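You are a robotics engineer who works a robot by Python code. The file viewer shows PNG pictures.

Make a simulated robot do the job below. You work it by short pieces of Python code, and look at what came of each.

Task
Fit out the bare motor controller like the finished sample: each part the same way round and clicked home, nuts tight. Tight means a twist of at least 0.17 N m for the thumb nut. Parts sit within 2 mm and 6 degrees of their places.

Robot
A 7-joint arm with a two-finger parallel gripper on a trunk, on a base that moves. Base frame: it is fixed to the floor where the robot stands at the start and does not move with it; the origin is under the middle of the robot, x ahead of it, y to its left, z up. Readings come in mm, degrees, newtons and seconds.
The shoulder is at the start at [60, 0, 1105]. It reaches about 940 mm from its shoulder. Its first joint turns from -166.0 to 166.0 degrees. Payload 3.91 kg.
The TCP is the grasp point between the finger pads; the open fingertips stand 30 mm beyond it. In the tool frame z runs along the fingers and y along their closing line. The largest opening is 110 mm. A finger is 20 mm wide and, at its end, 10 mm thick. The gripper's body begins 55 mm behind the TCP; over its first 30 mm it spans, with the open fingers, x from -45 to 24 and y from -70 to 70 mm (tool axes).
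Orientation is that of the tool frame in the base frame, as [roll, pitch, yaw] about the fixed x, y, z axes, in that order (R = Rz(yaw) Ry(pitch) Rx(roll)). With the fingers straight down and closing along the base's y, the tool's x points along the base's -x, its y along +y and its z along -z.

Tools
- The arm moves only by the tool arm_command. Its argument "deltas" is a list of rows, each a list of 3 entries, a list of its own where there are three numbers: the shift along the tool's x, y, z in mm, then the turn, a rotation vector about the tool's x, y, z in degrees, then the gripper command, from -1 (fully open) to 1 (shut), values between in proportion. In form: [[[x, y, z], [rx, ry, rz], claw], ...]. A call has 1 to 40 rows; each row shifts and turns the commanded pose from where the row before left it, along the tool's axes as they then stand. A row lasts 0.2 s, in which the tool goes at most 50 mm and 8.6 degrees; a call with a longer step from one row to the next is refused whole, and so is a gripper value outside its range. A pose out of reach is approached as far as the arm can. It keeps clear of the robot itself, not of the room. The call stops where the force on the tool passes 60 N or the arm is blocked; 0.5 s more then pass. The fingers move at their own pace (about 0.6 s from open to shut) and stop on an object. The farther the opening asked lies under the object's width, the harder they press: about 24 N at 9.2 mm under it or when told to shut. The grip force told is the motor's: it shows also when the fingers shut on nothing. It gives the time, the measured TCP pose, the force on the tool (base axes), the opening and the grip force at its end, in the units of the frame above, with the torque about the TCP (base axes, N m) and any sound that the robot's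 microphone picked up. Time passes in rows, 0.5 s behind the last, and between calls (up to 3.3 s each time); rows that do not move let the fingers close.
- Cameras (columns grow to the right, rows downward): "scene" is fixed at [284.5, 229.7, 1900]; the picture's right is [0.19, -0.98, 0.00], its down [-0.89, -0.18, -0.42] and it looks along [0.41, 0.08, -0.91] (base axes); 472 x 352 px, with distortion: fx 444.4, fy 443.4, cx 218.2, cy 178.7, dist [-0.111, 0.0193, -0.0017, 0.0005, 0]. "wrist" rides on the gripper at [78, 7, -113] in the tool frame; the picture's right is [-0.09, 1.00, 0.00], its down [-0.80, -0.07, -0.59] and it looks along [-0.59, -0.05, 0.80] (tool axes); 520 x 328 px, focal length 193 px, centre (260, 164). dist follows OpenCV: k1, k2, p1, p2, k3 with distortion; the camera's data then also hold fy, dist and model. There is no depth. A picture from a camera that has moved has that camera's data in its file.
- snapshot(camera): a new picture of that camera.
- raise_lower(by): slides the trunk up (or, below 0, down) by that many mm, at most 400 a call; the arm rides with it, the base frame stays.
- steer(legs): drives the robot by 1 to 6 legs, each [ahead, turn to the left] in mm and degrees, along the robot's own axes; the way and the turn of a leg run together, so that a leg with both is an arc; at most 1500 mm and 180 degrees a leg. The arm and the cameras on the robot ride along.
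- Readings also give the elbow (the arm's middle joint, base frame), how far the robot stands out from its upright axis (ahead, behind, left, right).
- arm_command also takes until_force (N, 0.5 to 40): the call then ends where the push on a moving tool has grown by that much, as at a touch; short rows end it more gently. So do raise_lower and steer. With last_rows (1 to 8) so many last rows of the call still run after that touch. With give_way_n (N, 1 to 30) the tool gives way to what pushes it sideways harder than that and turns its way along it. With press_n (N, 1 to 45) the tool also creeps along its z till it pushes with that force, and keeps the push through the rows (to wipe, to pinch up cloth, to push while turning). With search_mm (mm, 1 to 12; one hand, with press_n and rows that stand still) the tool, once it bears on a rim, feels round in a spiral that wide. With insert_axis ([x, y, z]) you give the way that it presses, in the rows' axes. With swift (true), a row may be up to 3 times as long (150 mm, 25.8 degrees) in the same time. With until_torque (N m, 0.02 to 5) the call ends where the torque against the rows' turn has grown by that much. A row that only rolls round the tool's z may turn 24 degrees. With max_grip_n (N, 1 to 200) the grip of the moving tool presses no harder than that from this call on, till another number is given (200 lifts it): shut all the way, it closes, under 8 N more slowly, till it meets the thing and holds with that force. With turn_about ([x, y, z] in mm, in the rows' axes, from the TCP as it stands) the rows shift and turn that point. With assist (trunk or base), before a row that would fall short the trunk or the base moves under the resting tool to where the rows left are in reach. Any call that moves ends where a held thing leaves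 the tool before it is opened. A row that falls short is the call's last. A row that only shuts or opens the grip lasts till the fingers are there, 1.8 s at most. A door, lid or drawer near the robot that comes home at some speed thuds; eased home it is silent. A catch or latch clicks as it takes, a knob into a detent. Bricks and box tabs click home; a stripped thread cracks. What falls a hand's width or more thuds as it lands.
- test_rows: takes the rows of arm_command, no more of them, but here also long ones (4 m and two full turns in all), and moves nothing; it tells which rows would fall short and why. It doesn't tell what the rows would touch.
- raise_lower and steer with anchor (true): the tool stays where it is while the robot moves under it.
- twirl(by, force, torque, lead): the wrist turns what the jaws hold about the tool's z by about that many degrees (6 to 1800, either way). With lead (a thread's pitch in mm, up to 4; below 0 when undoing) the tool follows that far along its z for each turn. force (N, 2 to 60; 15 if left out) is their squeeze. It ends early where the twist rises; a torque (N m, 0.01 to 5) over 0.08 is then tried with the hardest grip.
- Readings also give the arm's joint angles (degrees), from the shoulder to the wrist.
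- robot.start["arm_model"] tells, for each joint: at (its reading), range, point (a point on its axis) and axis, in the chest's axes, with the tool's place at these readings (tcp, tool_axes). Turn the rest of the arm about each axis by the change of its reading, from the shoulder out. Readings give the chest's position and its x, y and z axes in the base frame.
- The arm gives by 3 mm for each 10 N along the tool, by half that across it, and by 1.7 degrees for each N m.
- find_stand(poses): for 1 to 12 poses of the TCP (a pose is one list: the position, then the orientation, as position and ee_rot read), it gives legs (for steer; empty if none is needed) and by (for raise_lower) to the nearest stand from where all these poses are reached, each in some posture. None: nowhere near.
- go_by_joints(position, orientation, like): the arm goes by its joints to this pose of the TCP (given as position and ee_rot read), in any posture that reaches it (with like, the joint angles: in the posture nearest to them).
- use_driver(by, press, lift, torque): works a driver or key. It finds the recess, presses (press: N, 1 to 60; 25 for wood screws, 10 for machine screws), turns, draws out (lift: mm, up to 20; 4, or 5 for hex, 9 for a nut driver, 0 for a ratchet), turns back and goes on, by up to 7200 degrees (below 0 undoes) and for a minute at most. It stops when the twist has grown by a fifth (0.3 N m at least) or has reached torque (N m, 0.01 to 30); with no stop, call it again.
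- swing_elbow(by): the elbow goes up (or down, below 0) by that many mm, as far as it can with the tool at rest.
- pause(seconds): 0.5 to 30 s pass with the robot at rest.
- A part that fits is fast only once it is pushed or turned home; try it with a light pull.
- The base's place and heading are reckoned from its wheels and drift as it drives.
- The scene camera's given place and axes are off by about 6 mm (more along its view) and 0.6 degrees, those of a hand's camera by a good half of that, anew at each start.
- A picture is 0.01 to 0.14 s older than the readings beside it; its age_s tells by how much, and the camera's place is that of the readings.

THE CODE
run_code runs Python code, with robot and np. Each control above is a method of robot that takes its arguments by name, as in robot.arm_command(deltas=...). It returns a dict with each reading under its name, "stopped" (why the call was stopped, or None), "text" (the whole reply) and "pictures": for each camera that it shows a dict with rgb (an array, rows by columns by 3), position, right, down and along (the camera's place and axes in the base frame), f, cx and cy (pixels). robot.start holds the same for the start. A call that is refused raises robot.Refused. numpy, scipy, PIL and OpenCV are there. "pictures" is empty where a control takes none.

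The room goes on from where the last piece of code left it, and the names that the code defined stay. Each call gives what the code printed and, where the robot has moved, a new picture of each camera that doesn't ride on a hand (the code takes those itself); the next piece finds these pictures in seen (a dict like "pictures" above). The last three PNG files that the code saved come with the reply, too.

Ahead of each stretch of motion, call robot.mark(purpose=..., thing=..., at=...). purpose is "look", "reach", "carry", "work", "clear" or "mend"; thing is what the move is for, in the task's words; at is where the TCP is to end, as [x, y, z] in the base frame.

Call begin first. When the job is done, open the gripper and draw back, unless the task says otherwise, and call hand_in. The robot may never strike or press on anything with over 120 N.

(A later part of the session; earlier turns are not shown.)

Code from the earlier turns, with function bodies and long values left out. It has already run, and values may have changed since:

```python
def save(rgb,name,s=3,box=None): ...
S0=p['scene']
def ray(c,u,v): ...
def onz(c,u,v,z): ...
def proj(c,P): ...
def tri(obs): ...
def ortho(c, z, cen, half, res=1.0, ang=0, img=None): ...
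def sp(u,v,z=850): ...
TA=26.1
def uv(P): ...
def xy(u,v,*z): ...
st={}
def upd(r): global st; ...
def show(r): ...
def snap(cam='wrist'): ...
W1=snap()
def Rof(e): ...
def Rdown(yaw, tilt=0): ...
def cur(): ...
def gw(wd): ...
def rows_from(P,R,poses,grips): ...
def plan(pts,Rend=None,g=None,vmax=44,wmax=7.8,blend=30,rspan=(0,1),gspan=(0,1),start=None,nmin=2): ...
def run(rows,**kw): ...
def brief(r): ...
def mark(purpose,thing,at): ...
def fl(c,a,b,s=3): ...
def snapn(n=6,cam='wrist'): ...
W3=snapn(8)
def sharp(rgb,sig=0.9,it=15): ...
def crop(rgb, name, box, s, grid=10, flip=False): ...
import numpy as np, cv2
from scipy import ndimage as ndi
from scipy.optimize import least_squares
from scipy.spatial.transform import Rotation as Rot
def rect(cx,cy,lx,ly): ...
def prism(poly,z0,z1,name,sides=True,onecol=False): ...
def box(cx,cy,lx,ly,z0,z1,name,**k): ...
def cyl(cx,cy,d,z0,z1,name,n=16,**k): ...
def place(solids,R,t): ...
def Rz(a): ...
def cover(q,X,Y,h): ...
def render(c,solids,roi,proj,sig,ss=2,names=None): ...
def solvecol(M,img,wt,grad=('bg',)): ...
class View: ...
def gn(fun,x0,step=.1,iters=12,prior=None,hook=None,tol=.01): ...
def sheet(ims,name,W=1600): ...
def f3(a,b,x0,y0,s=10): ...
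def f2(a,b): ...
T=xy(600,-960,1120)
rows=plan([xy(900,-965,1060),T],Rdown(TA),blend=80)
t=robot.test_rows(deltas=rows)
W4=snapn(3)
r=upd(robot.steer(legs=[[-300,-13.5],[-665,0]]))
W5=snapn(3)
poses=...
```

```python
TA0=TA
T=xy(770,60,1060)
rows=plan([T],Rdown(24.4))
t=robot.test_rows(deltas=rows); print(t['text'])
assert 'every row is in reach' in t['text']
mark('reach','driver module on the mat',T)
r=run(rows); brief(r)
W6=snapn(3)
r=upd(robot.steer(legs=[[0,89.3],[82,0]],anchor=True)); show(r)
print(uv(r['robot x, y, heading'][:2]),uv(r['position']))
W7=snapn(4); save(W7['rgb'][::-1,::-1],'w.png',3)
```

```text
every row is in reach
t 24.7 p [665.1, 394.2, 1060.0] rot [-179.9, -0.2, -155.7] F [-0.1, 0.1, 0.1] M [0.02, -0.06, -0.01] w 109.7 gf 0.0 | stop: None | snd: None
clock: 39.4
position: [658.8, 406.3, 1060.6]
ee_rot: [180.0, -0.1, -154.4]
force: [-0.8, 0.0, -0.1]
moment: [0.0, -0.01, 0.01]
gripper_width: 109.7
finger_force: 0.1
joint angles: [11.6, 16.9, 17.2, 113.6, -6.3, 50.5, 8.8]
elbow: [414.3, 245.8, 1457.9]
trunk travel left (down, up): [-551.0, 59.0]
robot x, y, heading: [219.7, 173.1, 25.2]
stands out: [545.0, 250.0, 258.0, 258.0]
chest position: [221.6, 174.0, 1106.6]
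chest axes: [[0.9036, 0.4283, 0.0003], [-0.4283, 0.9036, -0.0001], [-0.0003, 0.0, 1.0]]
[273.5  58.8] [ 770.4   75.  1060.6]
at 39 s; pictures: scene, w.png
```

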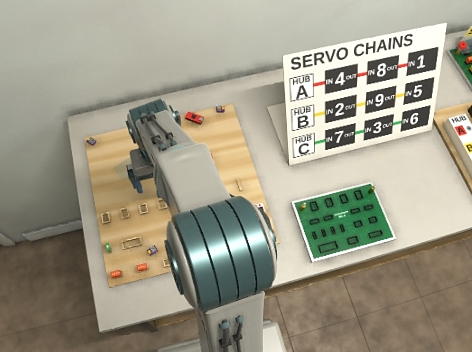

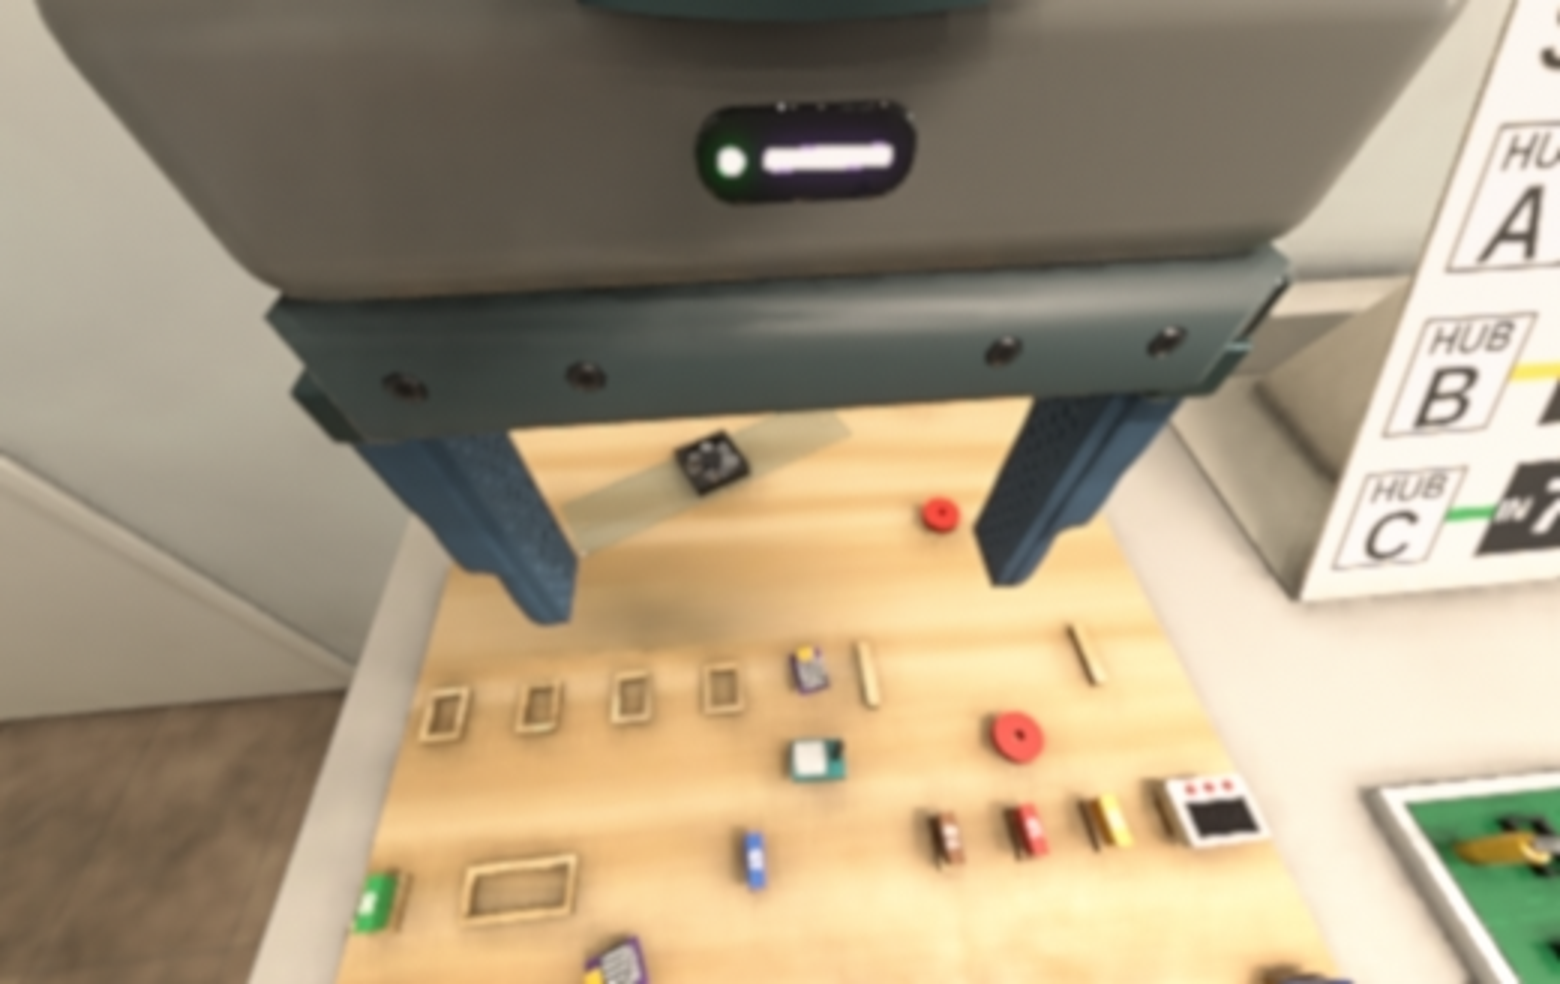

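```python
def sa(a,b): return (75+a/7-.5,95+b/7-.5)
pairs=[(sa(218,862),(445,714),857),(sa(350,828),(540,706),857),(sa(480,796),(632,697),857),(sa(612,764),(723,688),857),(sa(398,1034),(520,889),857),(sa(930,430),(941,513),868),(sa(1033,756),(1020,735),868),(sa(518,388),(713,460),868),((280+115/10-.5,170+320/10-.5),(1378,788),858),(sa(1276,806),(1224,817),872)]
A=np.array([onz(S0,*s,z)[:2] for s,w_,z in pairs]);B=np.array([onz(W7,*fl(W7,*w_),z)[:2] for s,w_,z in pairs])
def rigid(A,B):
    a=A-A.mean(0);b=B-B.mean(0);th=np.arctan2(np.sum(a[:,0]*b[:,1]-a[:,1]*b[:,0]),np.sum(a*b));R=np.array([[np.cos(th),-np.sin(th)],[np.sin(th),np.cos(th)]])
    return R,B.mean(0)-R@A.mean(0),np.degrees(th),np.sqrt(np.sum(b*b)/np.sum(a*a))
Rs,ts,th,sc=rigid(A,B);print(th,sc,np.round(A@Rs.T+ts-B,1).tolist())
S1=dict(S0);R3=np.eye(3);R3[:2,:2]=Rs
S1['position']=R3@np.array(S0['position'])+np.r_[ts,0]
for k in ('right','down','along'): S1[k]=R3@np.array(S0[k])
TA=26.1+th; print('TA',TA,'base',uv(st['robot x, y, heading'][:2]))
parts0=dict(dFL=(115,322),dFR=(1018,95),dMid=(732,716),dNear=(543,1087),mcu=(836,158),fan=(518,388),nut1=(930,430),nut2=(1033,756),radio=(756,828),fb=(688,950),fbr=(930,890),fr=(1034,862),fy=(1136,835),disp=(1274,802),o1=(288,1250),o2=(470,1204),rel1=(832,1110),g1=(1006,1066),g2=(1182,1020),rel2=(1352,974))
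P0={k:onz(S1,*sa(*v),868) for k,v in parts0.items()}
for k,v in P0.items(): print(k,uv(v))
for k in ('dFL','dFR','mcu','rel1','g1'):
    for z in (885,960):
        t=robot.test_rows(deltas=plan([np.r_[P0[k][:2],z]],Rdown(TA))); print(k,z,t['text'])
save(sharp(W7['rgb'])[::-1,::-1],'a.png',8,(235,200,430,305))
```

```text
-0.5204562830938851 1.0047988668987111 [[-0.4, -2.6], [0.3, -1.3], [-0.1, -0.8], [-0.6, -0.8], [0.9, -0.5], [1.4, -0.4], [-0.9, 0.6], [1.0, 2.0], [-1.8, 0.8], [0.1, 2.9]]
TA 25.579543716906116 base [272.9  61.3]
dFL [1015.2  256.9  868. ]
dFR [1024.2 -104.3  868. ]
dMid [794.9  63.6 868. ]
dNear [677.6 157.1 868. ]
mcu [1014.3  -28.1  868. ]
fan [946.2 112.  868. ]
nut1 [888.6 -33.8 868. ]
nut2 [752.2 -36.7 868. ]
radio [751.  65. 868.]
fb [713.   98.2 868. ]
fbr [712.8  11.4 868. ]
fr [713.4 -26.5 868. ]
fy [713.9 -63.9 868. ]
disp [ 713.2 -114.5  868. ]
o1 [643.6 252.2 868. ]
o2 [643.8 189.4 868. ]
rel1 [644.6  63.3 868. ]
g1 [644.4   2.1 868. ]
g2 [644.5 -60.6 868. ]
rel2 [ 645.  -122.1  868. ]
dFL 885 every row is in reach
dFL 960 every row is in reach
dFR 885 every row is in reach
dFR 960 every row is in reach
mcu 885 every row is in reach
mcu 960 every row is in reach
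rel1 885 every row is in reach
rel1 960 every row is in reach
g1 885 every row is in reach
g1 960 every row is in reach
at 39 s; pictures: scene, a.png
```

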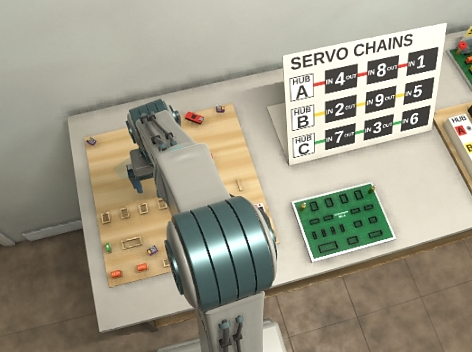

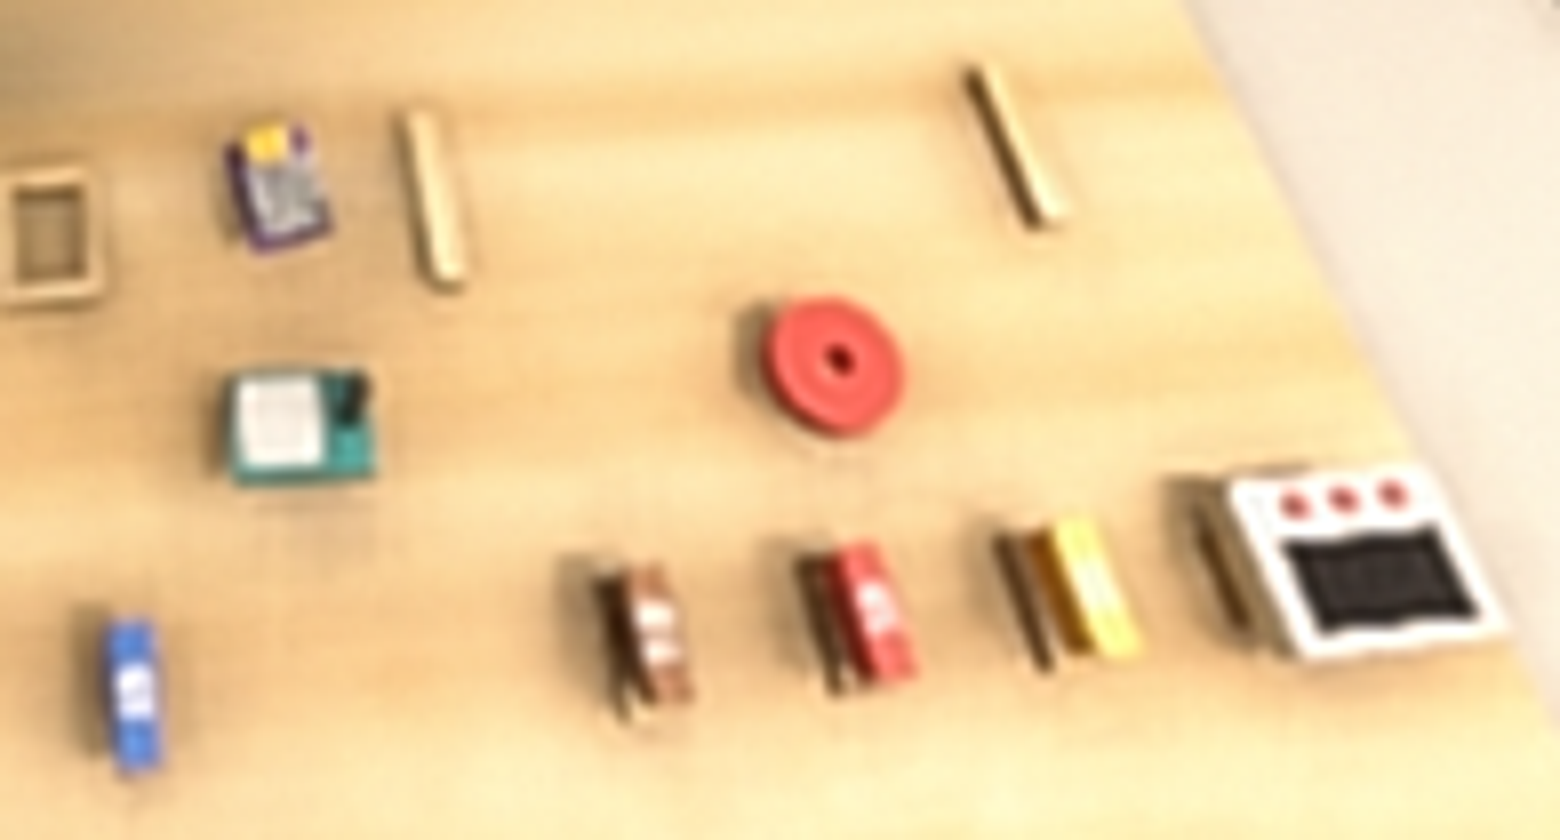

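```python
def camtool(c,pos,rot):
    R=Rof(rot).as_matrix()
    return R.T@(np.array(c['position'])-pos), R.T@np.stack([c['right'],c['down'],c['along']],1)
for c in (W3,W4,W5,W6,W7):
    t_,M=camtool(c,c['tcp'],c['rot']); print(np.round(t_,2),np.round(M.T.ravel(),4))
L=[camtool(c,c['tcp'],c['rot']) for c in (W3,W4,W5,W6,W7)]
tC0=np.mean([x[0] for x in L],0); RC0=Rot.from_matrix([x[1] for x in L]).mean().as_matrix()
def toolcam(rgb,tC=None,RC=None):
    tC=tC0 if tC is None else tC; RC=RC0 if RC is None else RC
    return dict(rgb=rgb,position=tC,right=RC[:,0],down=RC[:,1],along=RC[:,2],f=W7['f'],cx=260.,cy=164.)
ct=toolcam(sharp(W7['rgb']))
def overlay(c,lines,roi,sc,flip=True,gain=1,col=(255,0,255)):
    x0,y0,x1,y1=roi
    a=np.clip(255*(np.clip(cv2.resize(np.asarray(c['rgb'],np.float32)[y0:y1,x0:x1],None,fx=sc,fy=sc,interpolation=cv2.INTER_CUBIC),0,255)/255)**(1/gain),0,255).astype(np.uint8)
    for P in lines:
        q=(proj(c,P)-[x0,y0]+.5)*sc-.5
        cv2.polylines(a,[np.round(q*16).astype(np.int32)],True,col,1,cv2.LINE_AA,4)
    return a[::-1,::-1].copy() if flip else a
h=54.85
lines=[]
for s in (1,-1):
    lines+=[np.array([[10,s*h,30],[-10,s*h,30],[-10,s*h,-30],[10,s*h,-30]]),np.array([[10,s*h,30],[10,s*(h+10),30],[10,s*(h+10),10],[10,s*h,10]])]
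sheet([overlay(ct,lines,(315,110,410,200),8,gain=1.8),overlay(ct,lines,(115,120,210,210),8,gain=1.8)],'a.png')
c1=toolcam(sharp(W3['rgb']))
sheet([overlay(ct,[],(315,110,410,200),8,gain=1.8),overlay(ct,[],(115,120,210,210),8,gain=1.8),overlay(toolcam(sharp(W1['rgb'],it=5)),[],(315,110,410,200),8,gain=1.5),overlay(toolcam(sharp(W1['rgb'],it=5)),[],(115,120,210,210),8,gain=1.5)],'b.png')
```

```text
[  78.78    6.67 -112.42] [-0.0889  0.996   0.001  -0.8009 -0.0709 -0.5944 -0.5921 -0.0536  0.8041]
[  79.28    6.28 -114.38] [-0.0873  0.9962 -0.0012 -0.8017 -0.0711 -0.5935 -0.5913 -0.0509  0.8048]
[  78.79    7.12 -113.28] [-0.0883  0.9961 -0.0012 -0.7998 -0.0716 -0.596  -0.5938 -0.0517  0.8029]
[  79.02    5.02 -113.93] [-0.0914  0.9958  0.0011 -0.7999 -0.0727 -0.5957 -0.593  -0.0554  0.8032]
[  79.04    7.39 -112.36] [-9.240e-02  9.957e-01  3.000e-04 -8.004e-01 -7.410e-02 -5.947e-01
 -5.921e-01 -5.530e-02  8.039e-01]
at 39 s; pictures: a.png, b.png
```

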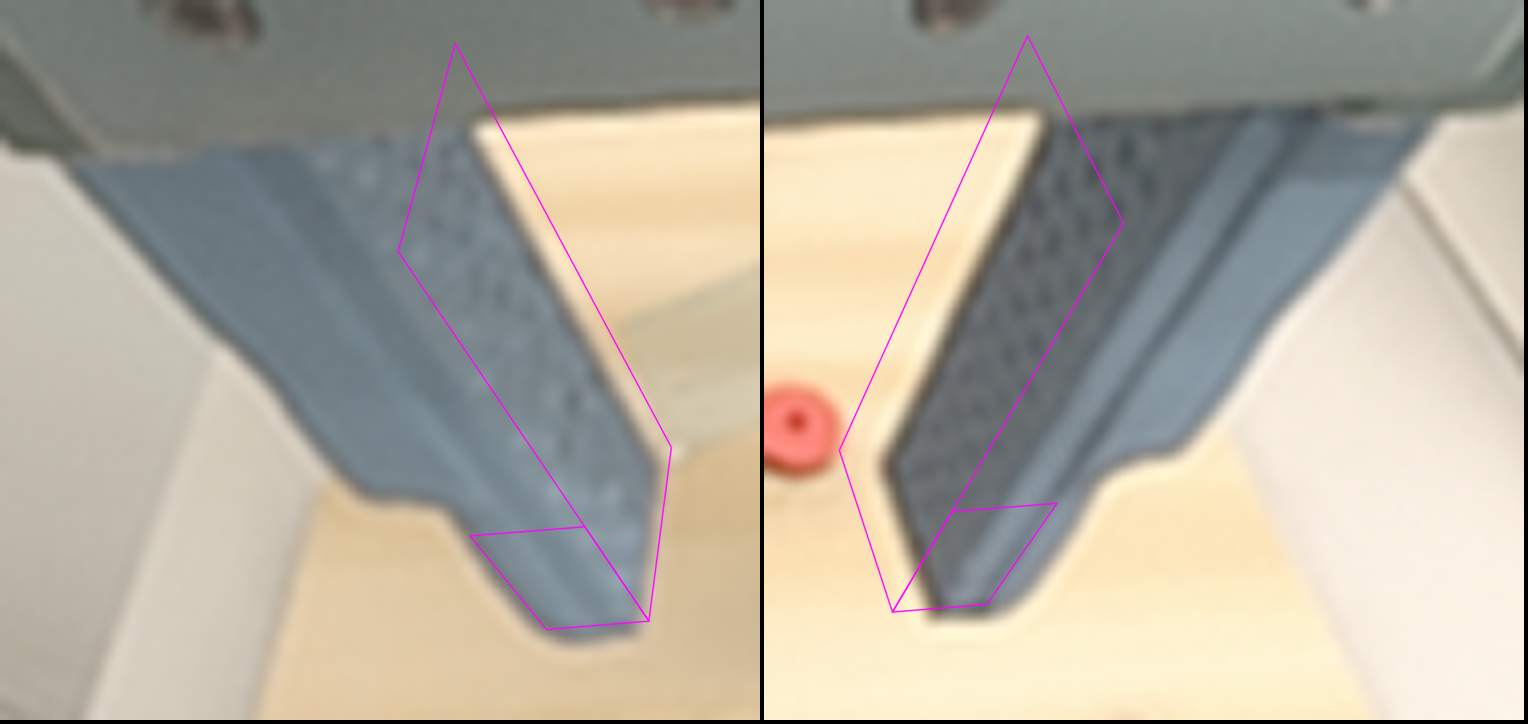

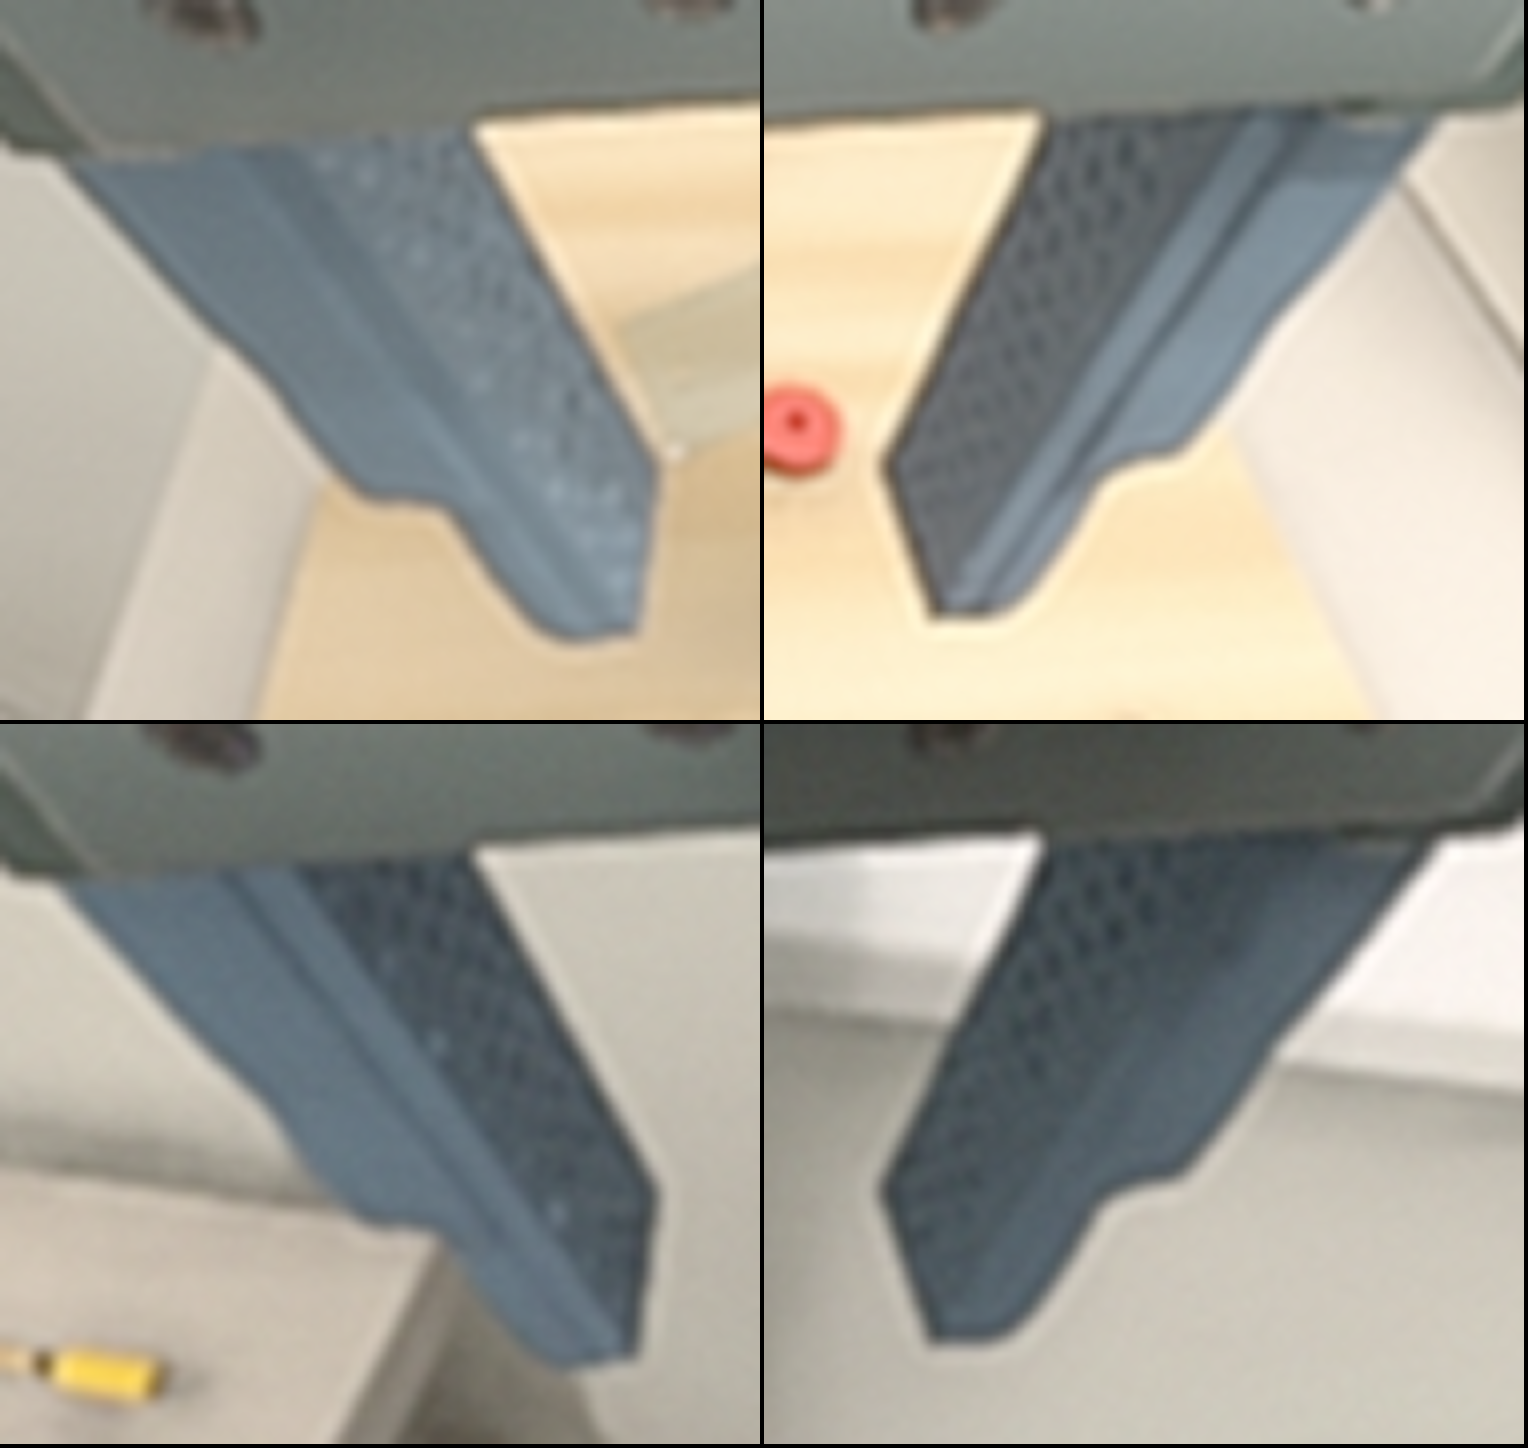

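```python
a=snap();b=snap();print(a['position'],b['position'],W7['position'])
# driver's long axis from the pictures
pp=onz(W7,*fl(W7,805,653),872); pc=onz(W7,*fl(W7,811,671),868); print(uv(pp),uv(pc))
for q in [(228,150),(310,128),(332,232),(252,252)]: print(uv(onz(W7,519-(235+q[0]/8-.5),327-(200+q[1]/8-.5),864)))
T=np.r_[P0['dMid'][:2],935]
rows=plan([T],Rdown(TA+97),g=gw(40))
t=robot.test_rows(deltas=rows); print(t['text'])
assert 'every row is in reach' in t['text']
mark('reach','driver module',np.r_[T[:2],890])
r=run(rows); show(r)
V={'W7':W7}
V['d1h']=c=snapn(5); save(c['rgb'][::-1,::-1],'w.png',3)
save(sharp(c['rgb'])[::-1,::-1],'a.png',12,(215,205,315,285))
print(T)
```

```text
[ 584.5  378.9 1173.1] [ 584.5  378.9 1173.1] [ 584.5  378.9 1173.1]
[802.9  64.6 872. ] [794.3  62.3 868. ]
[804.8  72.1 864. ]
[807.9  54.7 864. ]
[786.3  53.2 864. ]
[783.8  69.5 864. ]
every row is in reach
clock: 42.8
position: [689.4, 400.9, 936.0]
ee_rot: [-180.0, 0.2, -57.5]
force: [0.1, 0.4, -0.3]
moment: [0.03, -0.04, 0.0]
gripper_width: 40.7
finger_force: 0.1
joint angles: [24.5, 35.7, 31.5, 114.3, -29.6, 38.0, -71.1]
elbow: [523.4, 224.5, 1395.3]
joints allow a turn about the tool's z of: [320.0, -130.0]
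trunk travel left (down, up): [-551.0, 59.0]
robot x, y, heading: [219.6, 173.0, 25.2]
stands out: [578.0, 250.0, 258.0, 258.0]
chest position: [222.1, 174.1, 1106.5]
chest axes: [[0.9036, 0.4283, -0.0002], [-0.4283, 0.9036, 0.0001], [0.0002, 0.0, 1.0]]
[689.53455904 400.56190866 935.        ]
at 43 s; pictures: scene, w.png, a.png
```

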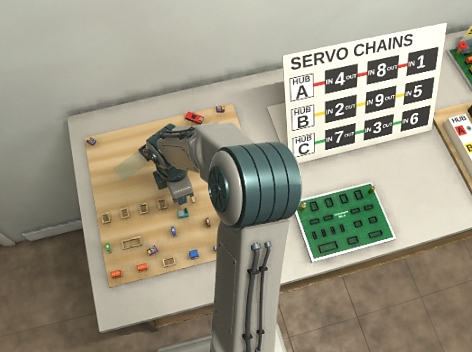

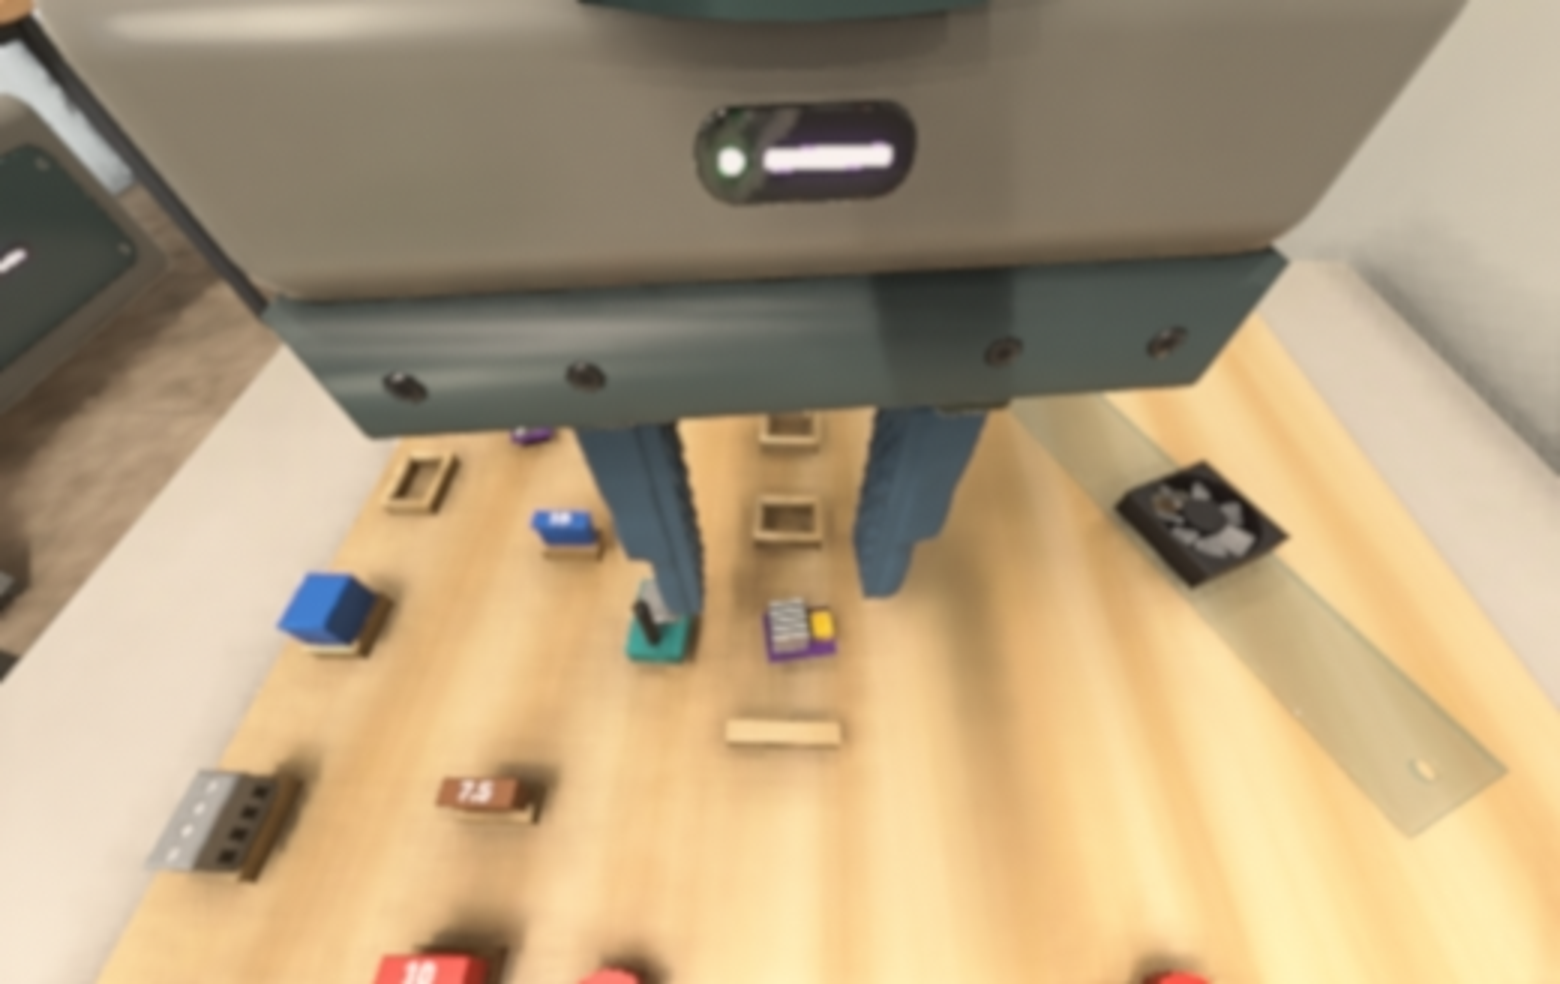

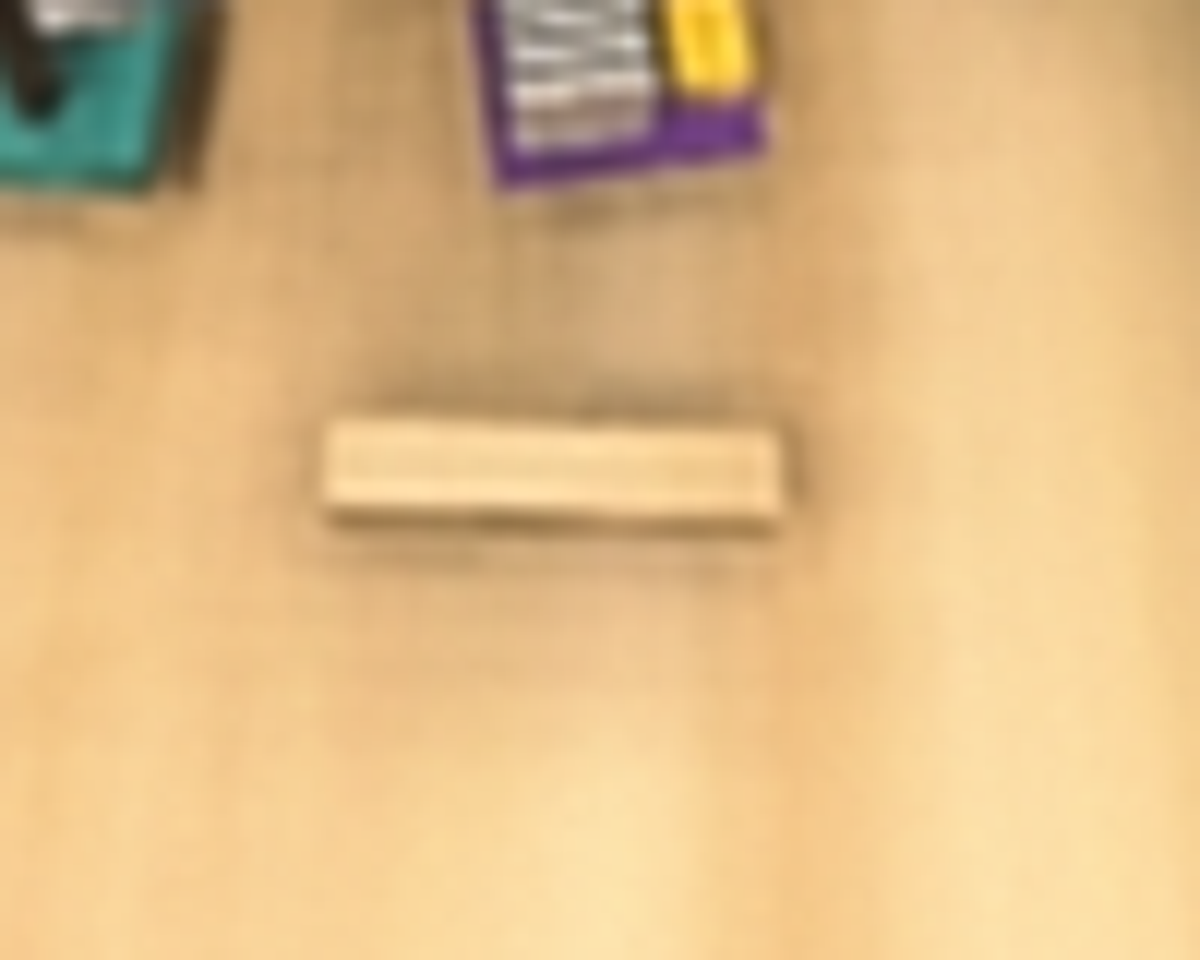

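```python
def gridz(c,cen,half,sc,z=None,it=12):
    # flipped zoom round the projection of cen; returns image and converter
    q=proj(c,cen)[0]; x0=int(max(0,q[0]-half[0]));y0=int(max(0,q[1]-half[1]));x1=int(min(520,q[0]+half[0]));y1=int(min(328,q[1]+half[1]))
    if 'sh' not in c: c['sh']=sharp(c['rgb'],it=it)
    im=np.clip(cv2.resize(c['sh'][y0:y1,x0:x1].astype(np.float32),None,fx=sc,fy=sc,interpolation=cv2.INTER_CUBIC),0,255).astype(np.uint8)[::-1,::-1].copy()
    return im,(x1,y1,sc)
c=V['d1h']
ims=[gridz(c,P0['dMid'],(25,22),15)[0],gridz(W7,P0['dMid'],(25,22),15)[0],gridz(c,P0['radio'],(25,22),15)[0],gridz(c,P0['fb'],(25,22),15)[0]]
sheet(ims,'a.png')
pairs=[('fan',(1205,514),(713,458)),('hold4',(788,518),(723,688)),('stick',(783,731),(867,674)),('pot',(821,624),(805,654)),('fb',(562,518),(755,858)),('fbr',(476,792),(951,837)),('sink',(788,618),(812,672))]
for n,a,b in pairs:
    P,e=tri([(c,*fl(c,*a)),(W7,*fl(W7,*b))]);print(n,uv(P),e)
```

```text
fan [947.7 110.3 871. ] [array([ 3.2, -0.8]), array([0.1, 1.5])]
hold4 [794.7 110.9 859. ] [array([ 1.6, -1. ]), array([0.7, 1.2])]
stick [795.5  31.8 856. ] [array([ 1.6, -1.3]), array([0.8, 0.9])]
pot [807.2  64.9 863.9] [array([ 1.6, -1. ]), array([0.7, 1. ])]
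fb [713.6  98.4 874.2] [array([ 1.1, -0.7]), array([0.7, 0.8])]
fbr [712.8   9.8 871.9] [array([ 0.4, -0.3]), array([0.2, 0.2])]
sink [795.4  63.4 870.4] [array([ 2.3, -1.5]), array([1. , 1.4])]
at 43 s; pictures: a.png
```

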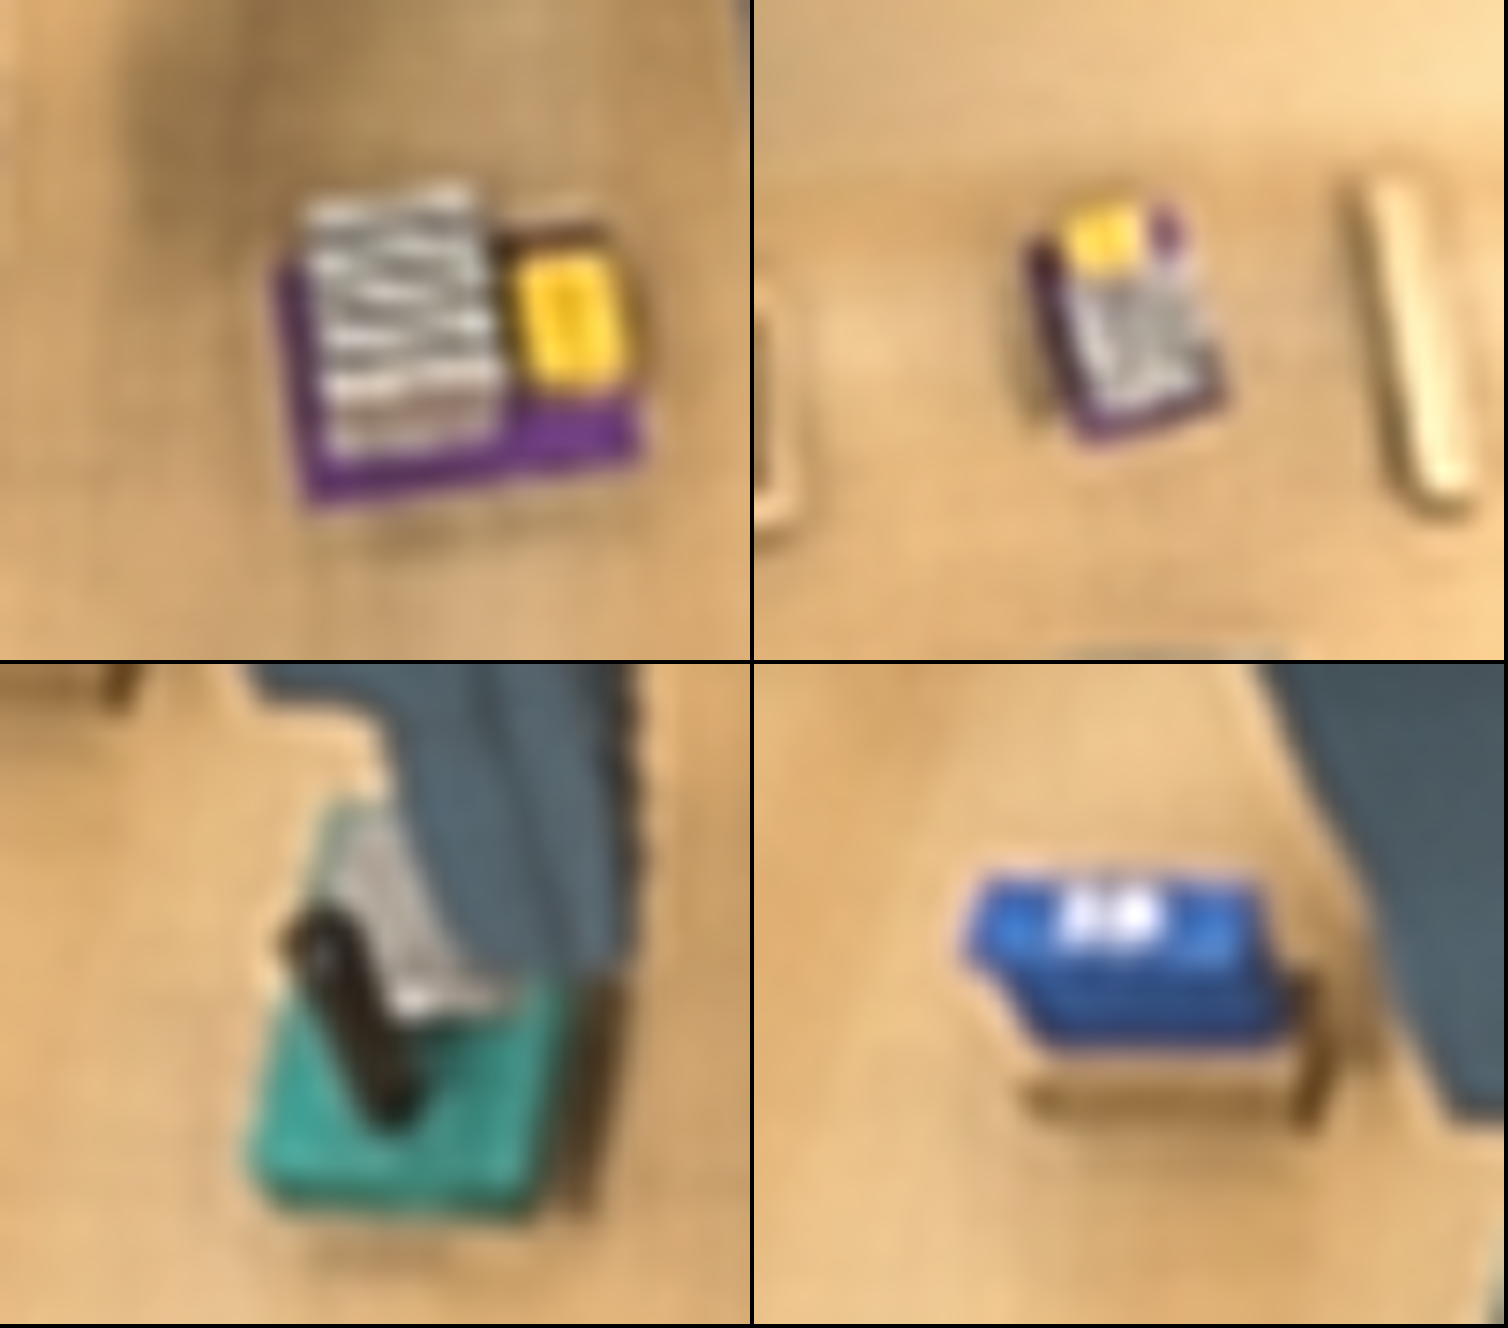

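```python
def edgepts(c,A,B,n,w=4.0,img=None,sign=0):
    # subpixel edge points near the projected segment A-B
    g=np.asarray(c['rgb'],float).mean(2) if img is None else img
    a,b=proj(c,[A,B]);t=(b-a)/np.linalg.norm(b-a);nn=np.array([-t[1],t[0]]);out=[]
    s=np.arange(-w,w+.01,.1)
    for f in np.linspace(0,1,n):
        q=a+(b-a)*f;pts=q+s[:,None]*nn
        pr=ndi.map_coordinates(g,[pts[:,1],pts[:,0]],order=3);d=np.abs(np.gradient(pr));k=np.argmax(d)
        m=(d>.5*d[k])&(np.abs(s-s[k])<2)
        out.append(q+nn*np.sum(s[m]*(d[m]-.5*d[k]))/np.sum(d[m]-.5*d[k]))
    return np.array(out)
def HE(h): return tC0+h[:3], Rot.from_rotvec(h[3:6],degrees=True).as_matrix()@RC0
def fedges(wd,s,a=9.5,off=2.2,zt=30):
    h=wd/2+off
    return dict(A=([-a,s*h,-5],[-a,s*h,zt-6]),B=([-a+4,s*h,zt],[a-4,s*h,zt]),C=([a,s*(h+2.5),zt],[a,s*(h+4.5),zt]))
h0=np.array([-1.5,1.4,0,0,0,0])
FE=[]
for nm,c_,wd in [('W1',W1,109.7),('W7',W7,109.7),('d1h',V['d1h'],40.7)]:
    ct=toolcam(c_['rgb'],*HE(h0))
    for s in (1,-1):
        for k,(A_,B_) in fedges(wd,s).items():
            if nm=='d1h' and s==1 and k!='A': continue
            FE.append((nm,wd,s,k,edgepts(ct,A_,B_,{'A':8,'B':6,'C':2}[k],3.5)))
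def fres(h,a,off,zt=30,FE_=None):
    ct=toolcam(None,*HE(h));r=[]
    for nm,wd,s,k,pts in (FE_ or FE):
        A_,B_=proj(ct,fedges(wd,s,a,off,zt)[k]);t=(B_-A_)/np.linalg.norm(B_-A_)
        r.append((pts-A_)@np.array([-t[1],t[0]]))
    return r
o=least_squares(lambda x: np.r_[np.concatenate(fres(x[:6],x[6],x[7]))/.3,x[:3]/3,x[3:6]/.35,(x[6]-10)/1,x[7]/3],np.r_[h0,9.5,2.2])
print(np.round(o.x,2),np.round(np.sqrt(np.diag(np.linalg.inv(o.jac.T@o.jac))),2))
for f,r_ in zip(FE,fres(o.x[:6],*o.x[6:])): print(f[:4],np.round(r_,1))
hF=o.x.copy()
ims=[]
for c_,wd in [(W7,109.7),(V['d1h'],40.7)]:
    ct=toolcam(sharp(c_['rgb'],it=5),*HE(hF));hh=wd/2+hF[7];a=hF[6];lines=[]
    for s in (1,-1): lines+=[np.array([[a,s*hh,30],[-a,s*hh,30],[-a,s*hh,-30],[a,s*hh,-30]]),np.array([[a,s*hh,30],[a,s*(hh+10),30],[a,s*(hh+10),10],[a,s*hh,10]])]
    ims.append(overlay(ct,lines,(130,110,390,190),6,gain=1.6))
sheet(ims,'a.png')
```

```text
[-3.64  0.38  4.18 -0.23 -0.22 -0.1   9.44  0.57] [0.59 0.35 0.43 0.1  0.26 0.08 0.07 0.08]
('W1', 109.7, 1, 'A') [-0.   0.   0.1 -0.   0.1  0.1  0.   0. ]
('W1', 109.7, 1, 'B') [0.  0.2 0.1 0.  0.3 0.1]
('W1', 109.7, 1, 'C') [ 0.1 -0.1]
('W1', 109.7, -1, 'A') [ 0.1  0.   0.3  0.1  0.  -0.1  0.  -0.1]
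('W1', 109.7, -1, 'B') [-0.1 -0.   0.1  0.1  0.   0.1]
('W1', 109.7, -1, 'C') [-0.2  0. ]
('W7', 109.7, 1, 'A') [-0.1 -0.1 -0.1 -0.1 -0.   0.  -0.1 -0. ]
('W7', 109.7, 1, 'B') [-0.2  0.1 -0.2 -0.3 -0.1 -0.1]
('W7', 109.7, 1, 'C') [ 0.2 -0.2]
('W7', 109.7, -1, 'A') [ 0.   0.   0.1 -0.1 -0.1 -0.2 -0.2 -0.2]
('W7', 109.7, -1, 'B') [-0.1 -0.1 -0.  -0.  -0.  -0. ]
('W7', 109.7, -1, 'C') [-0.2 -0.1]
('d1h', 40.7, 1, 'A') [-0.3  0.4 -0.2  0.3 -0.1 -0.1  0.1  0.1]
('d1h', 40.7, -1, 'A') [-0.3  0.2 -0.1  0.1  0.   0.   0.1  0.2]
('d1h', 40.7, -1, 'B') [-0.1  0.1  0.   0.1  0.2 -0.1]
('d1h', 40.7, -1, 'C') [0.2 0.4]
at 43 s; pictures: a.png
```

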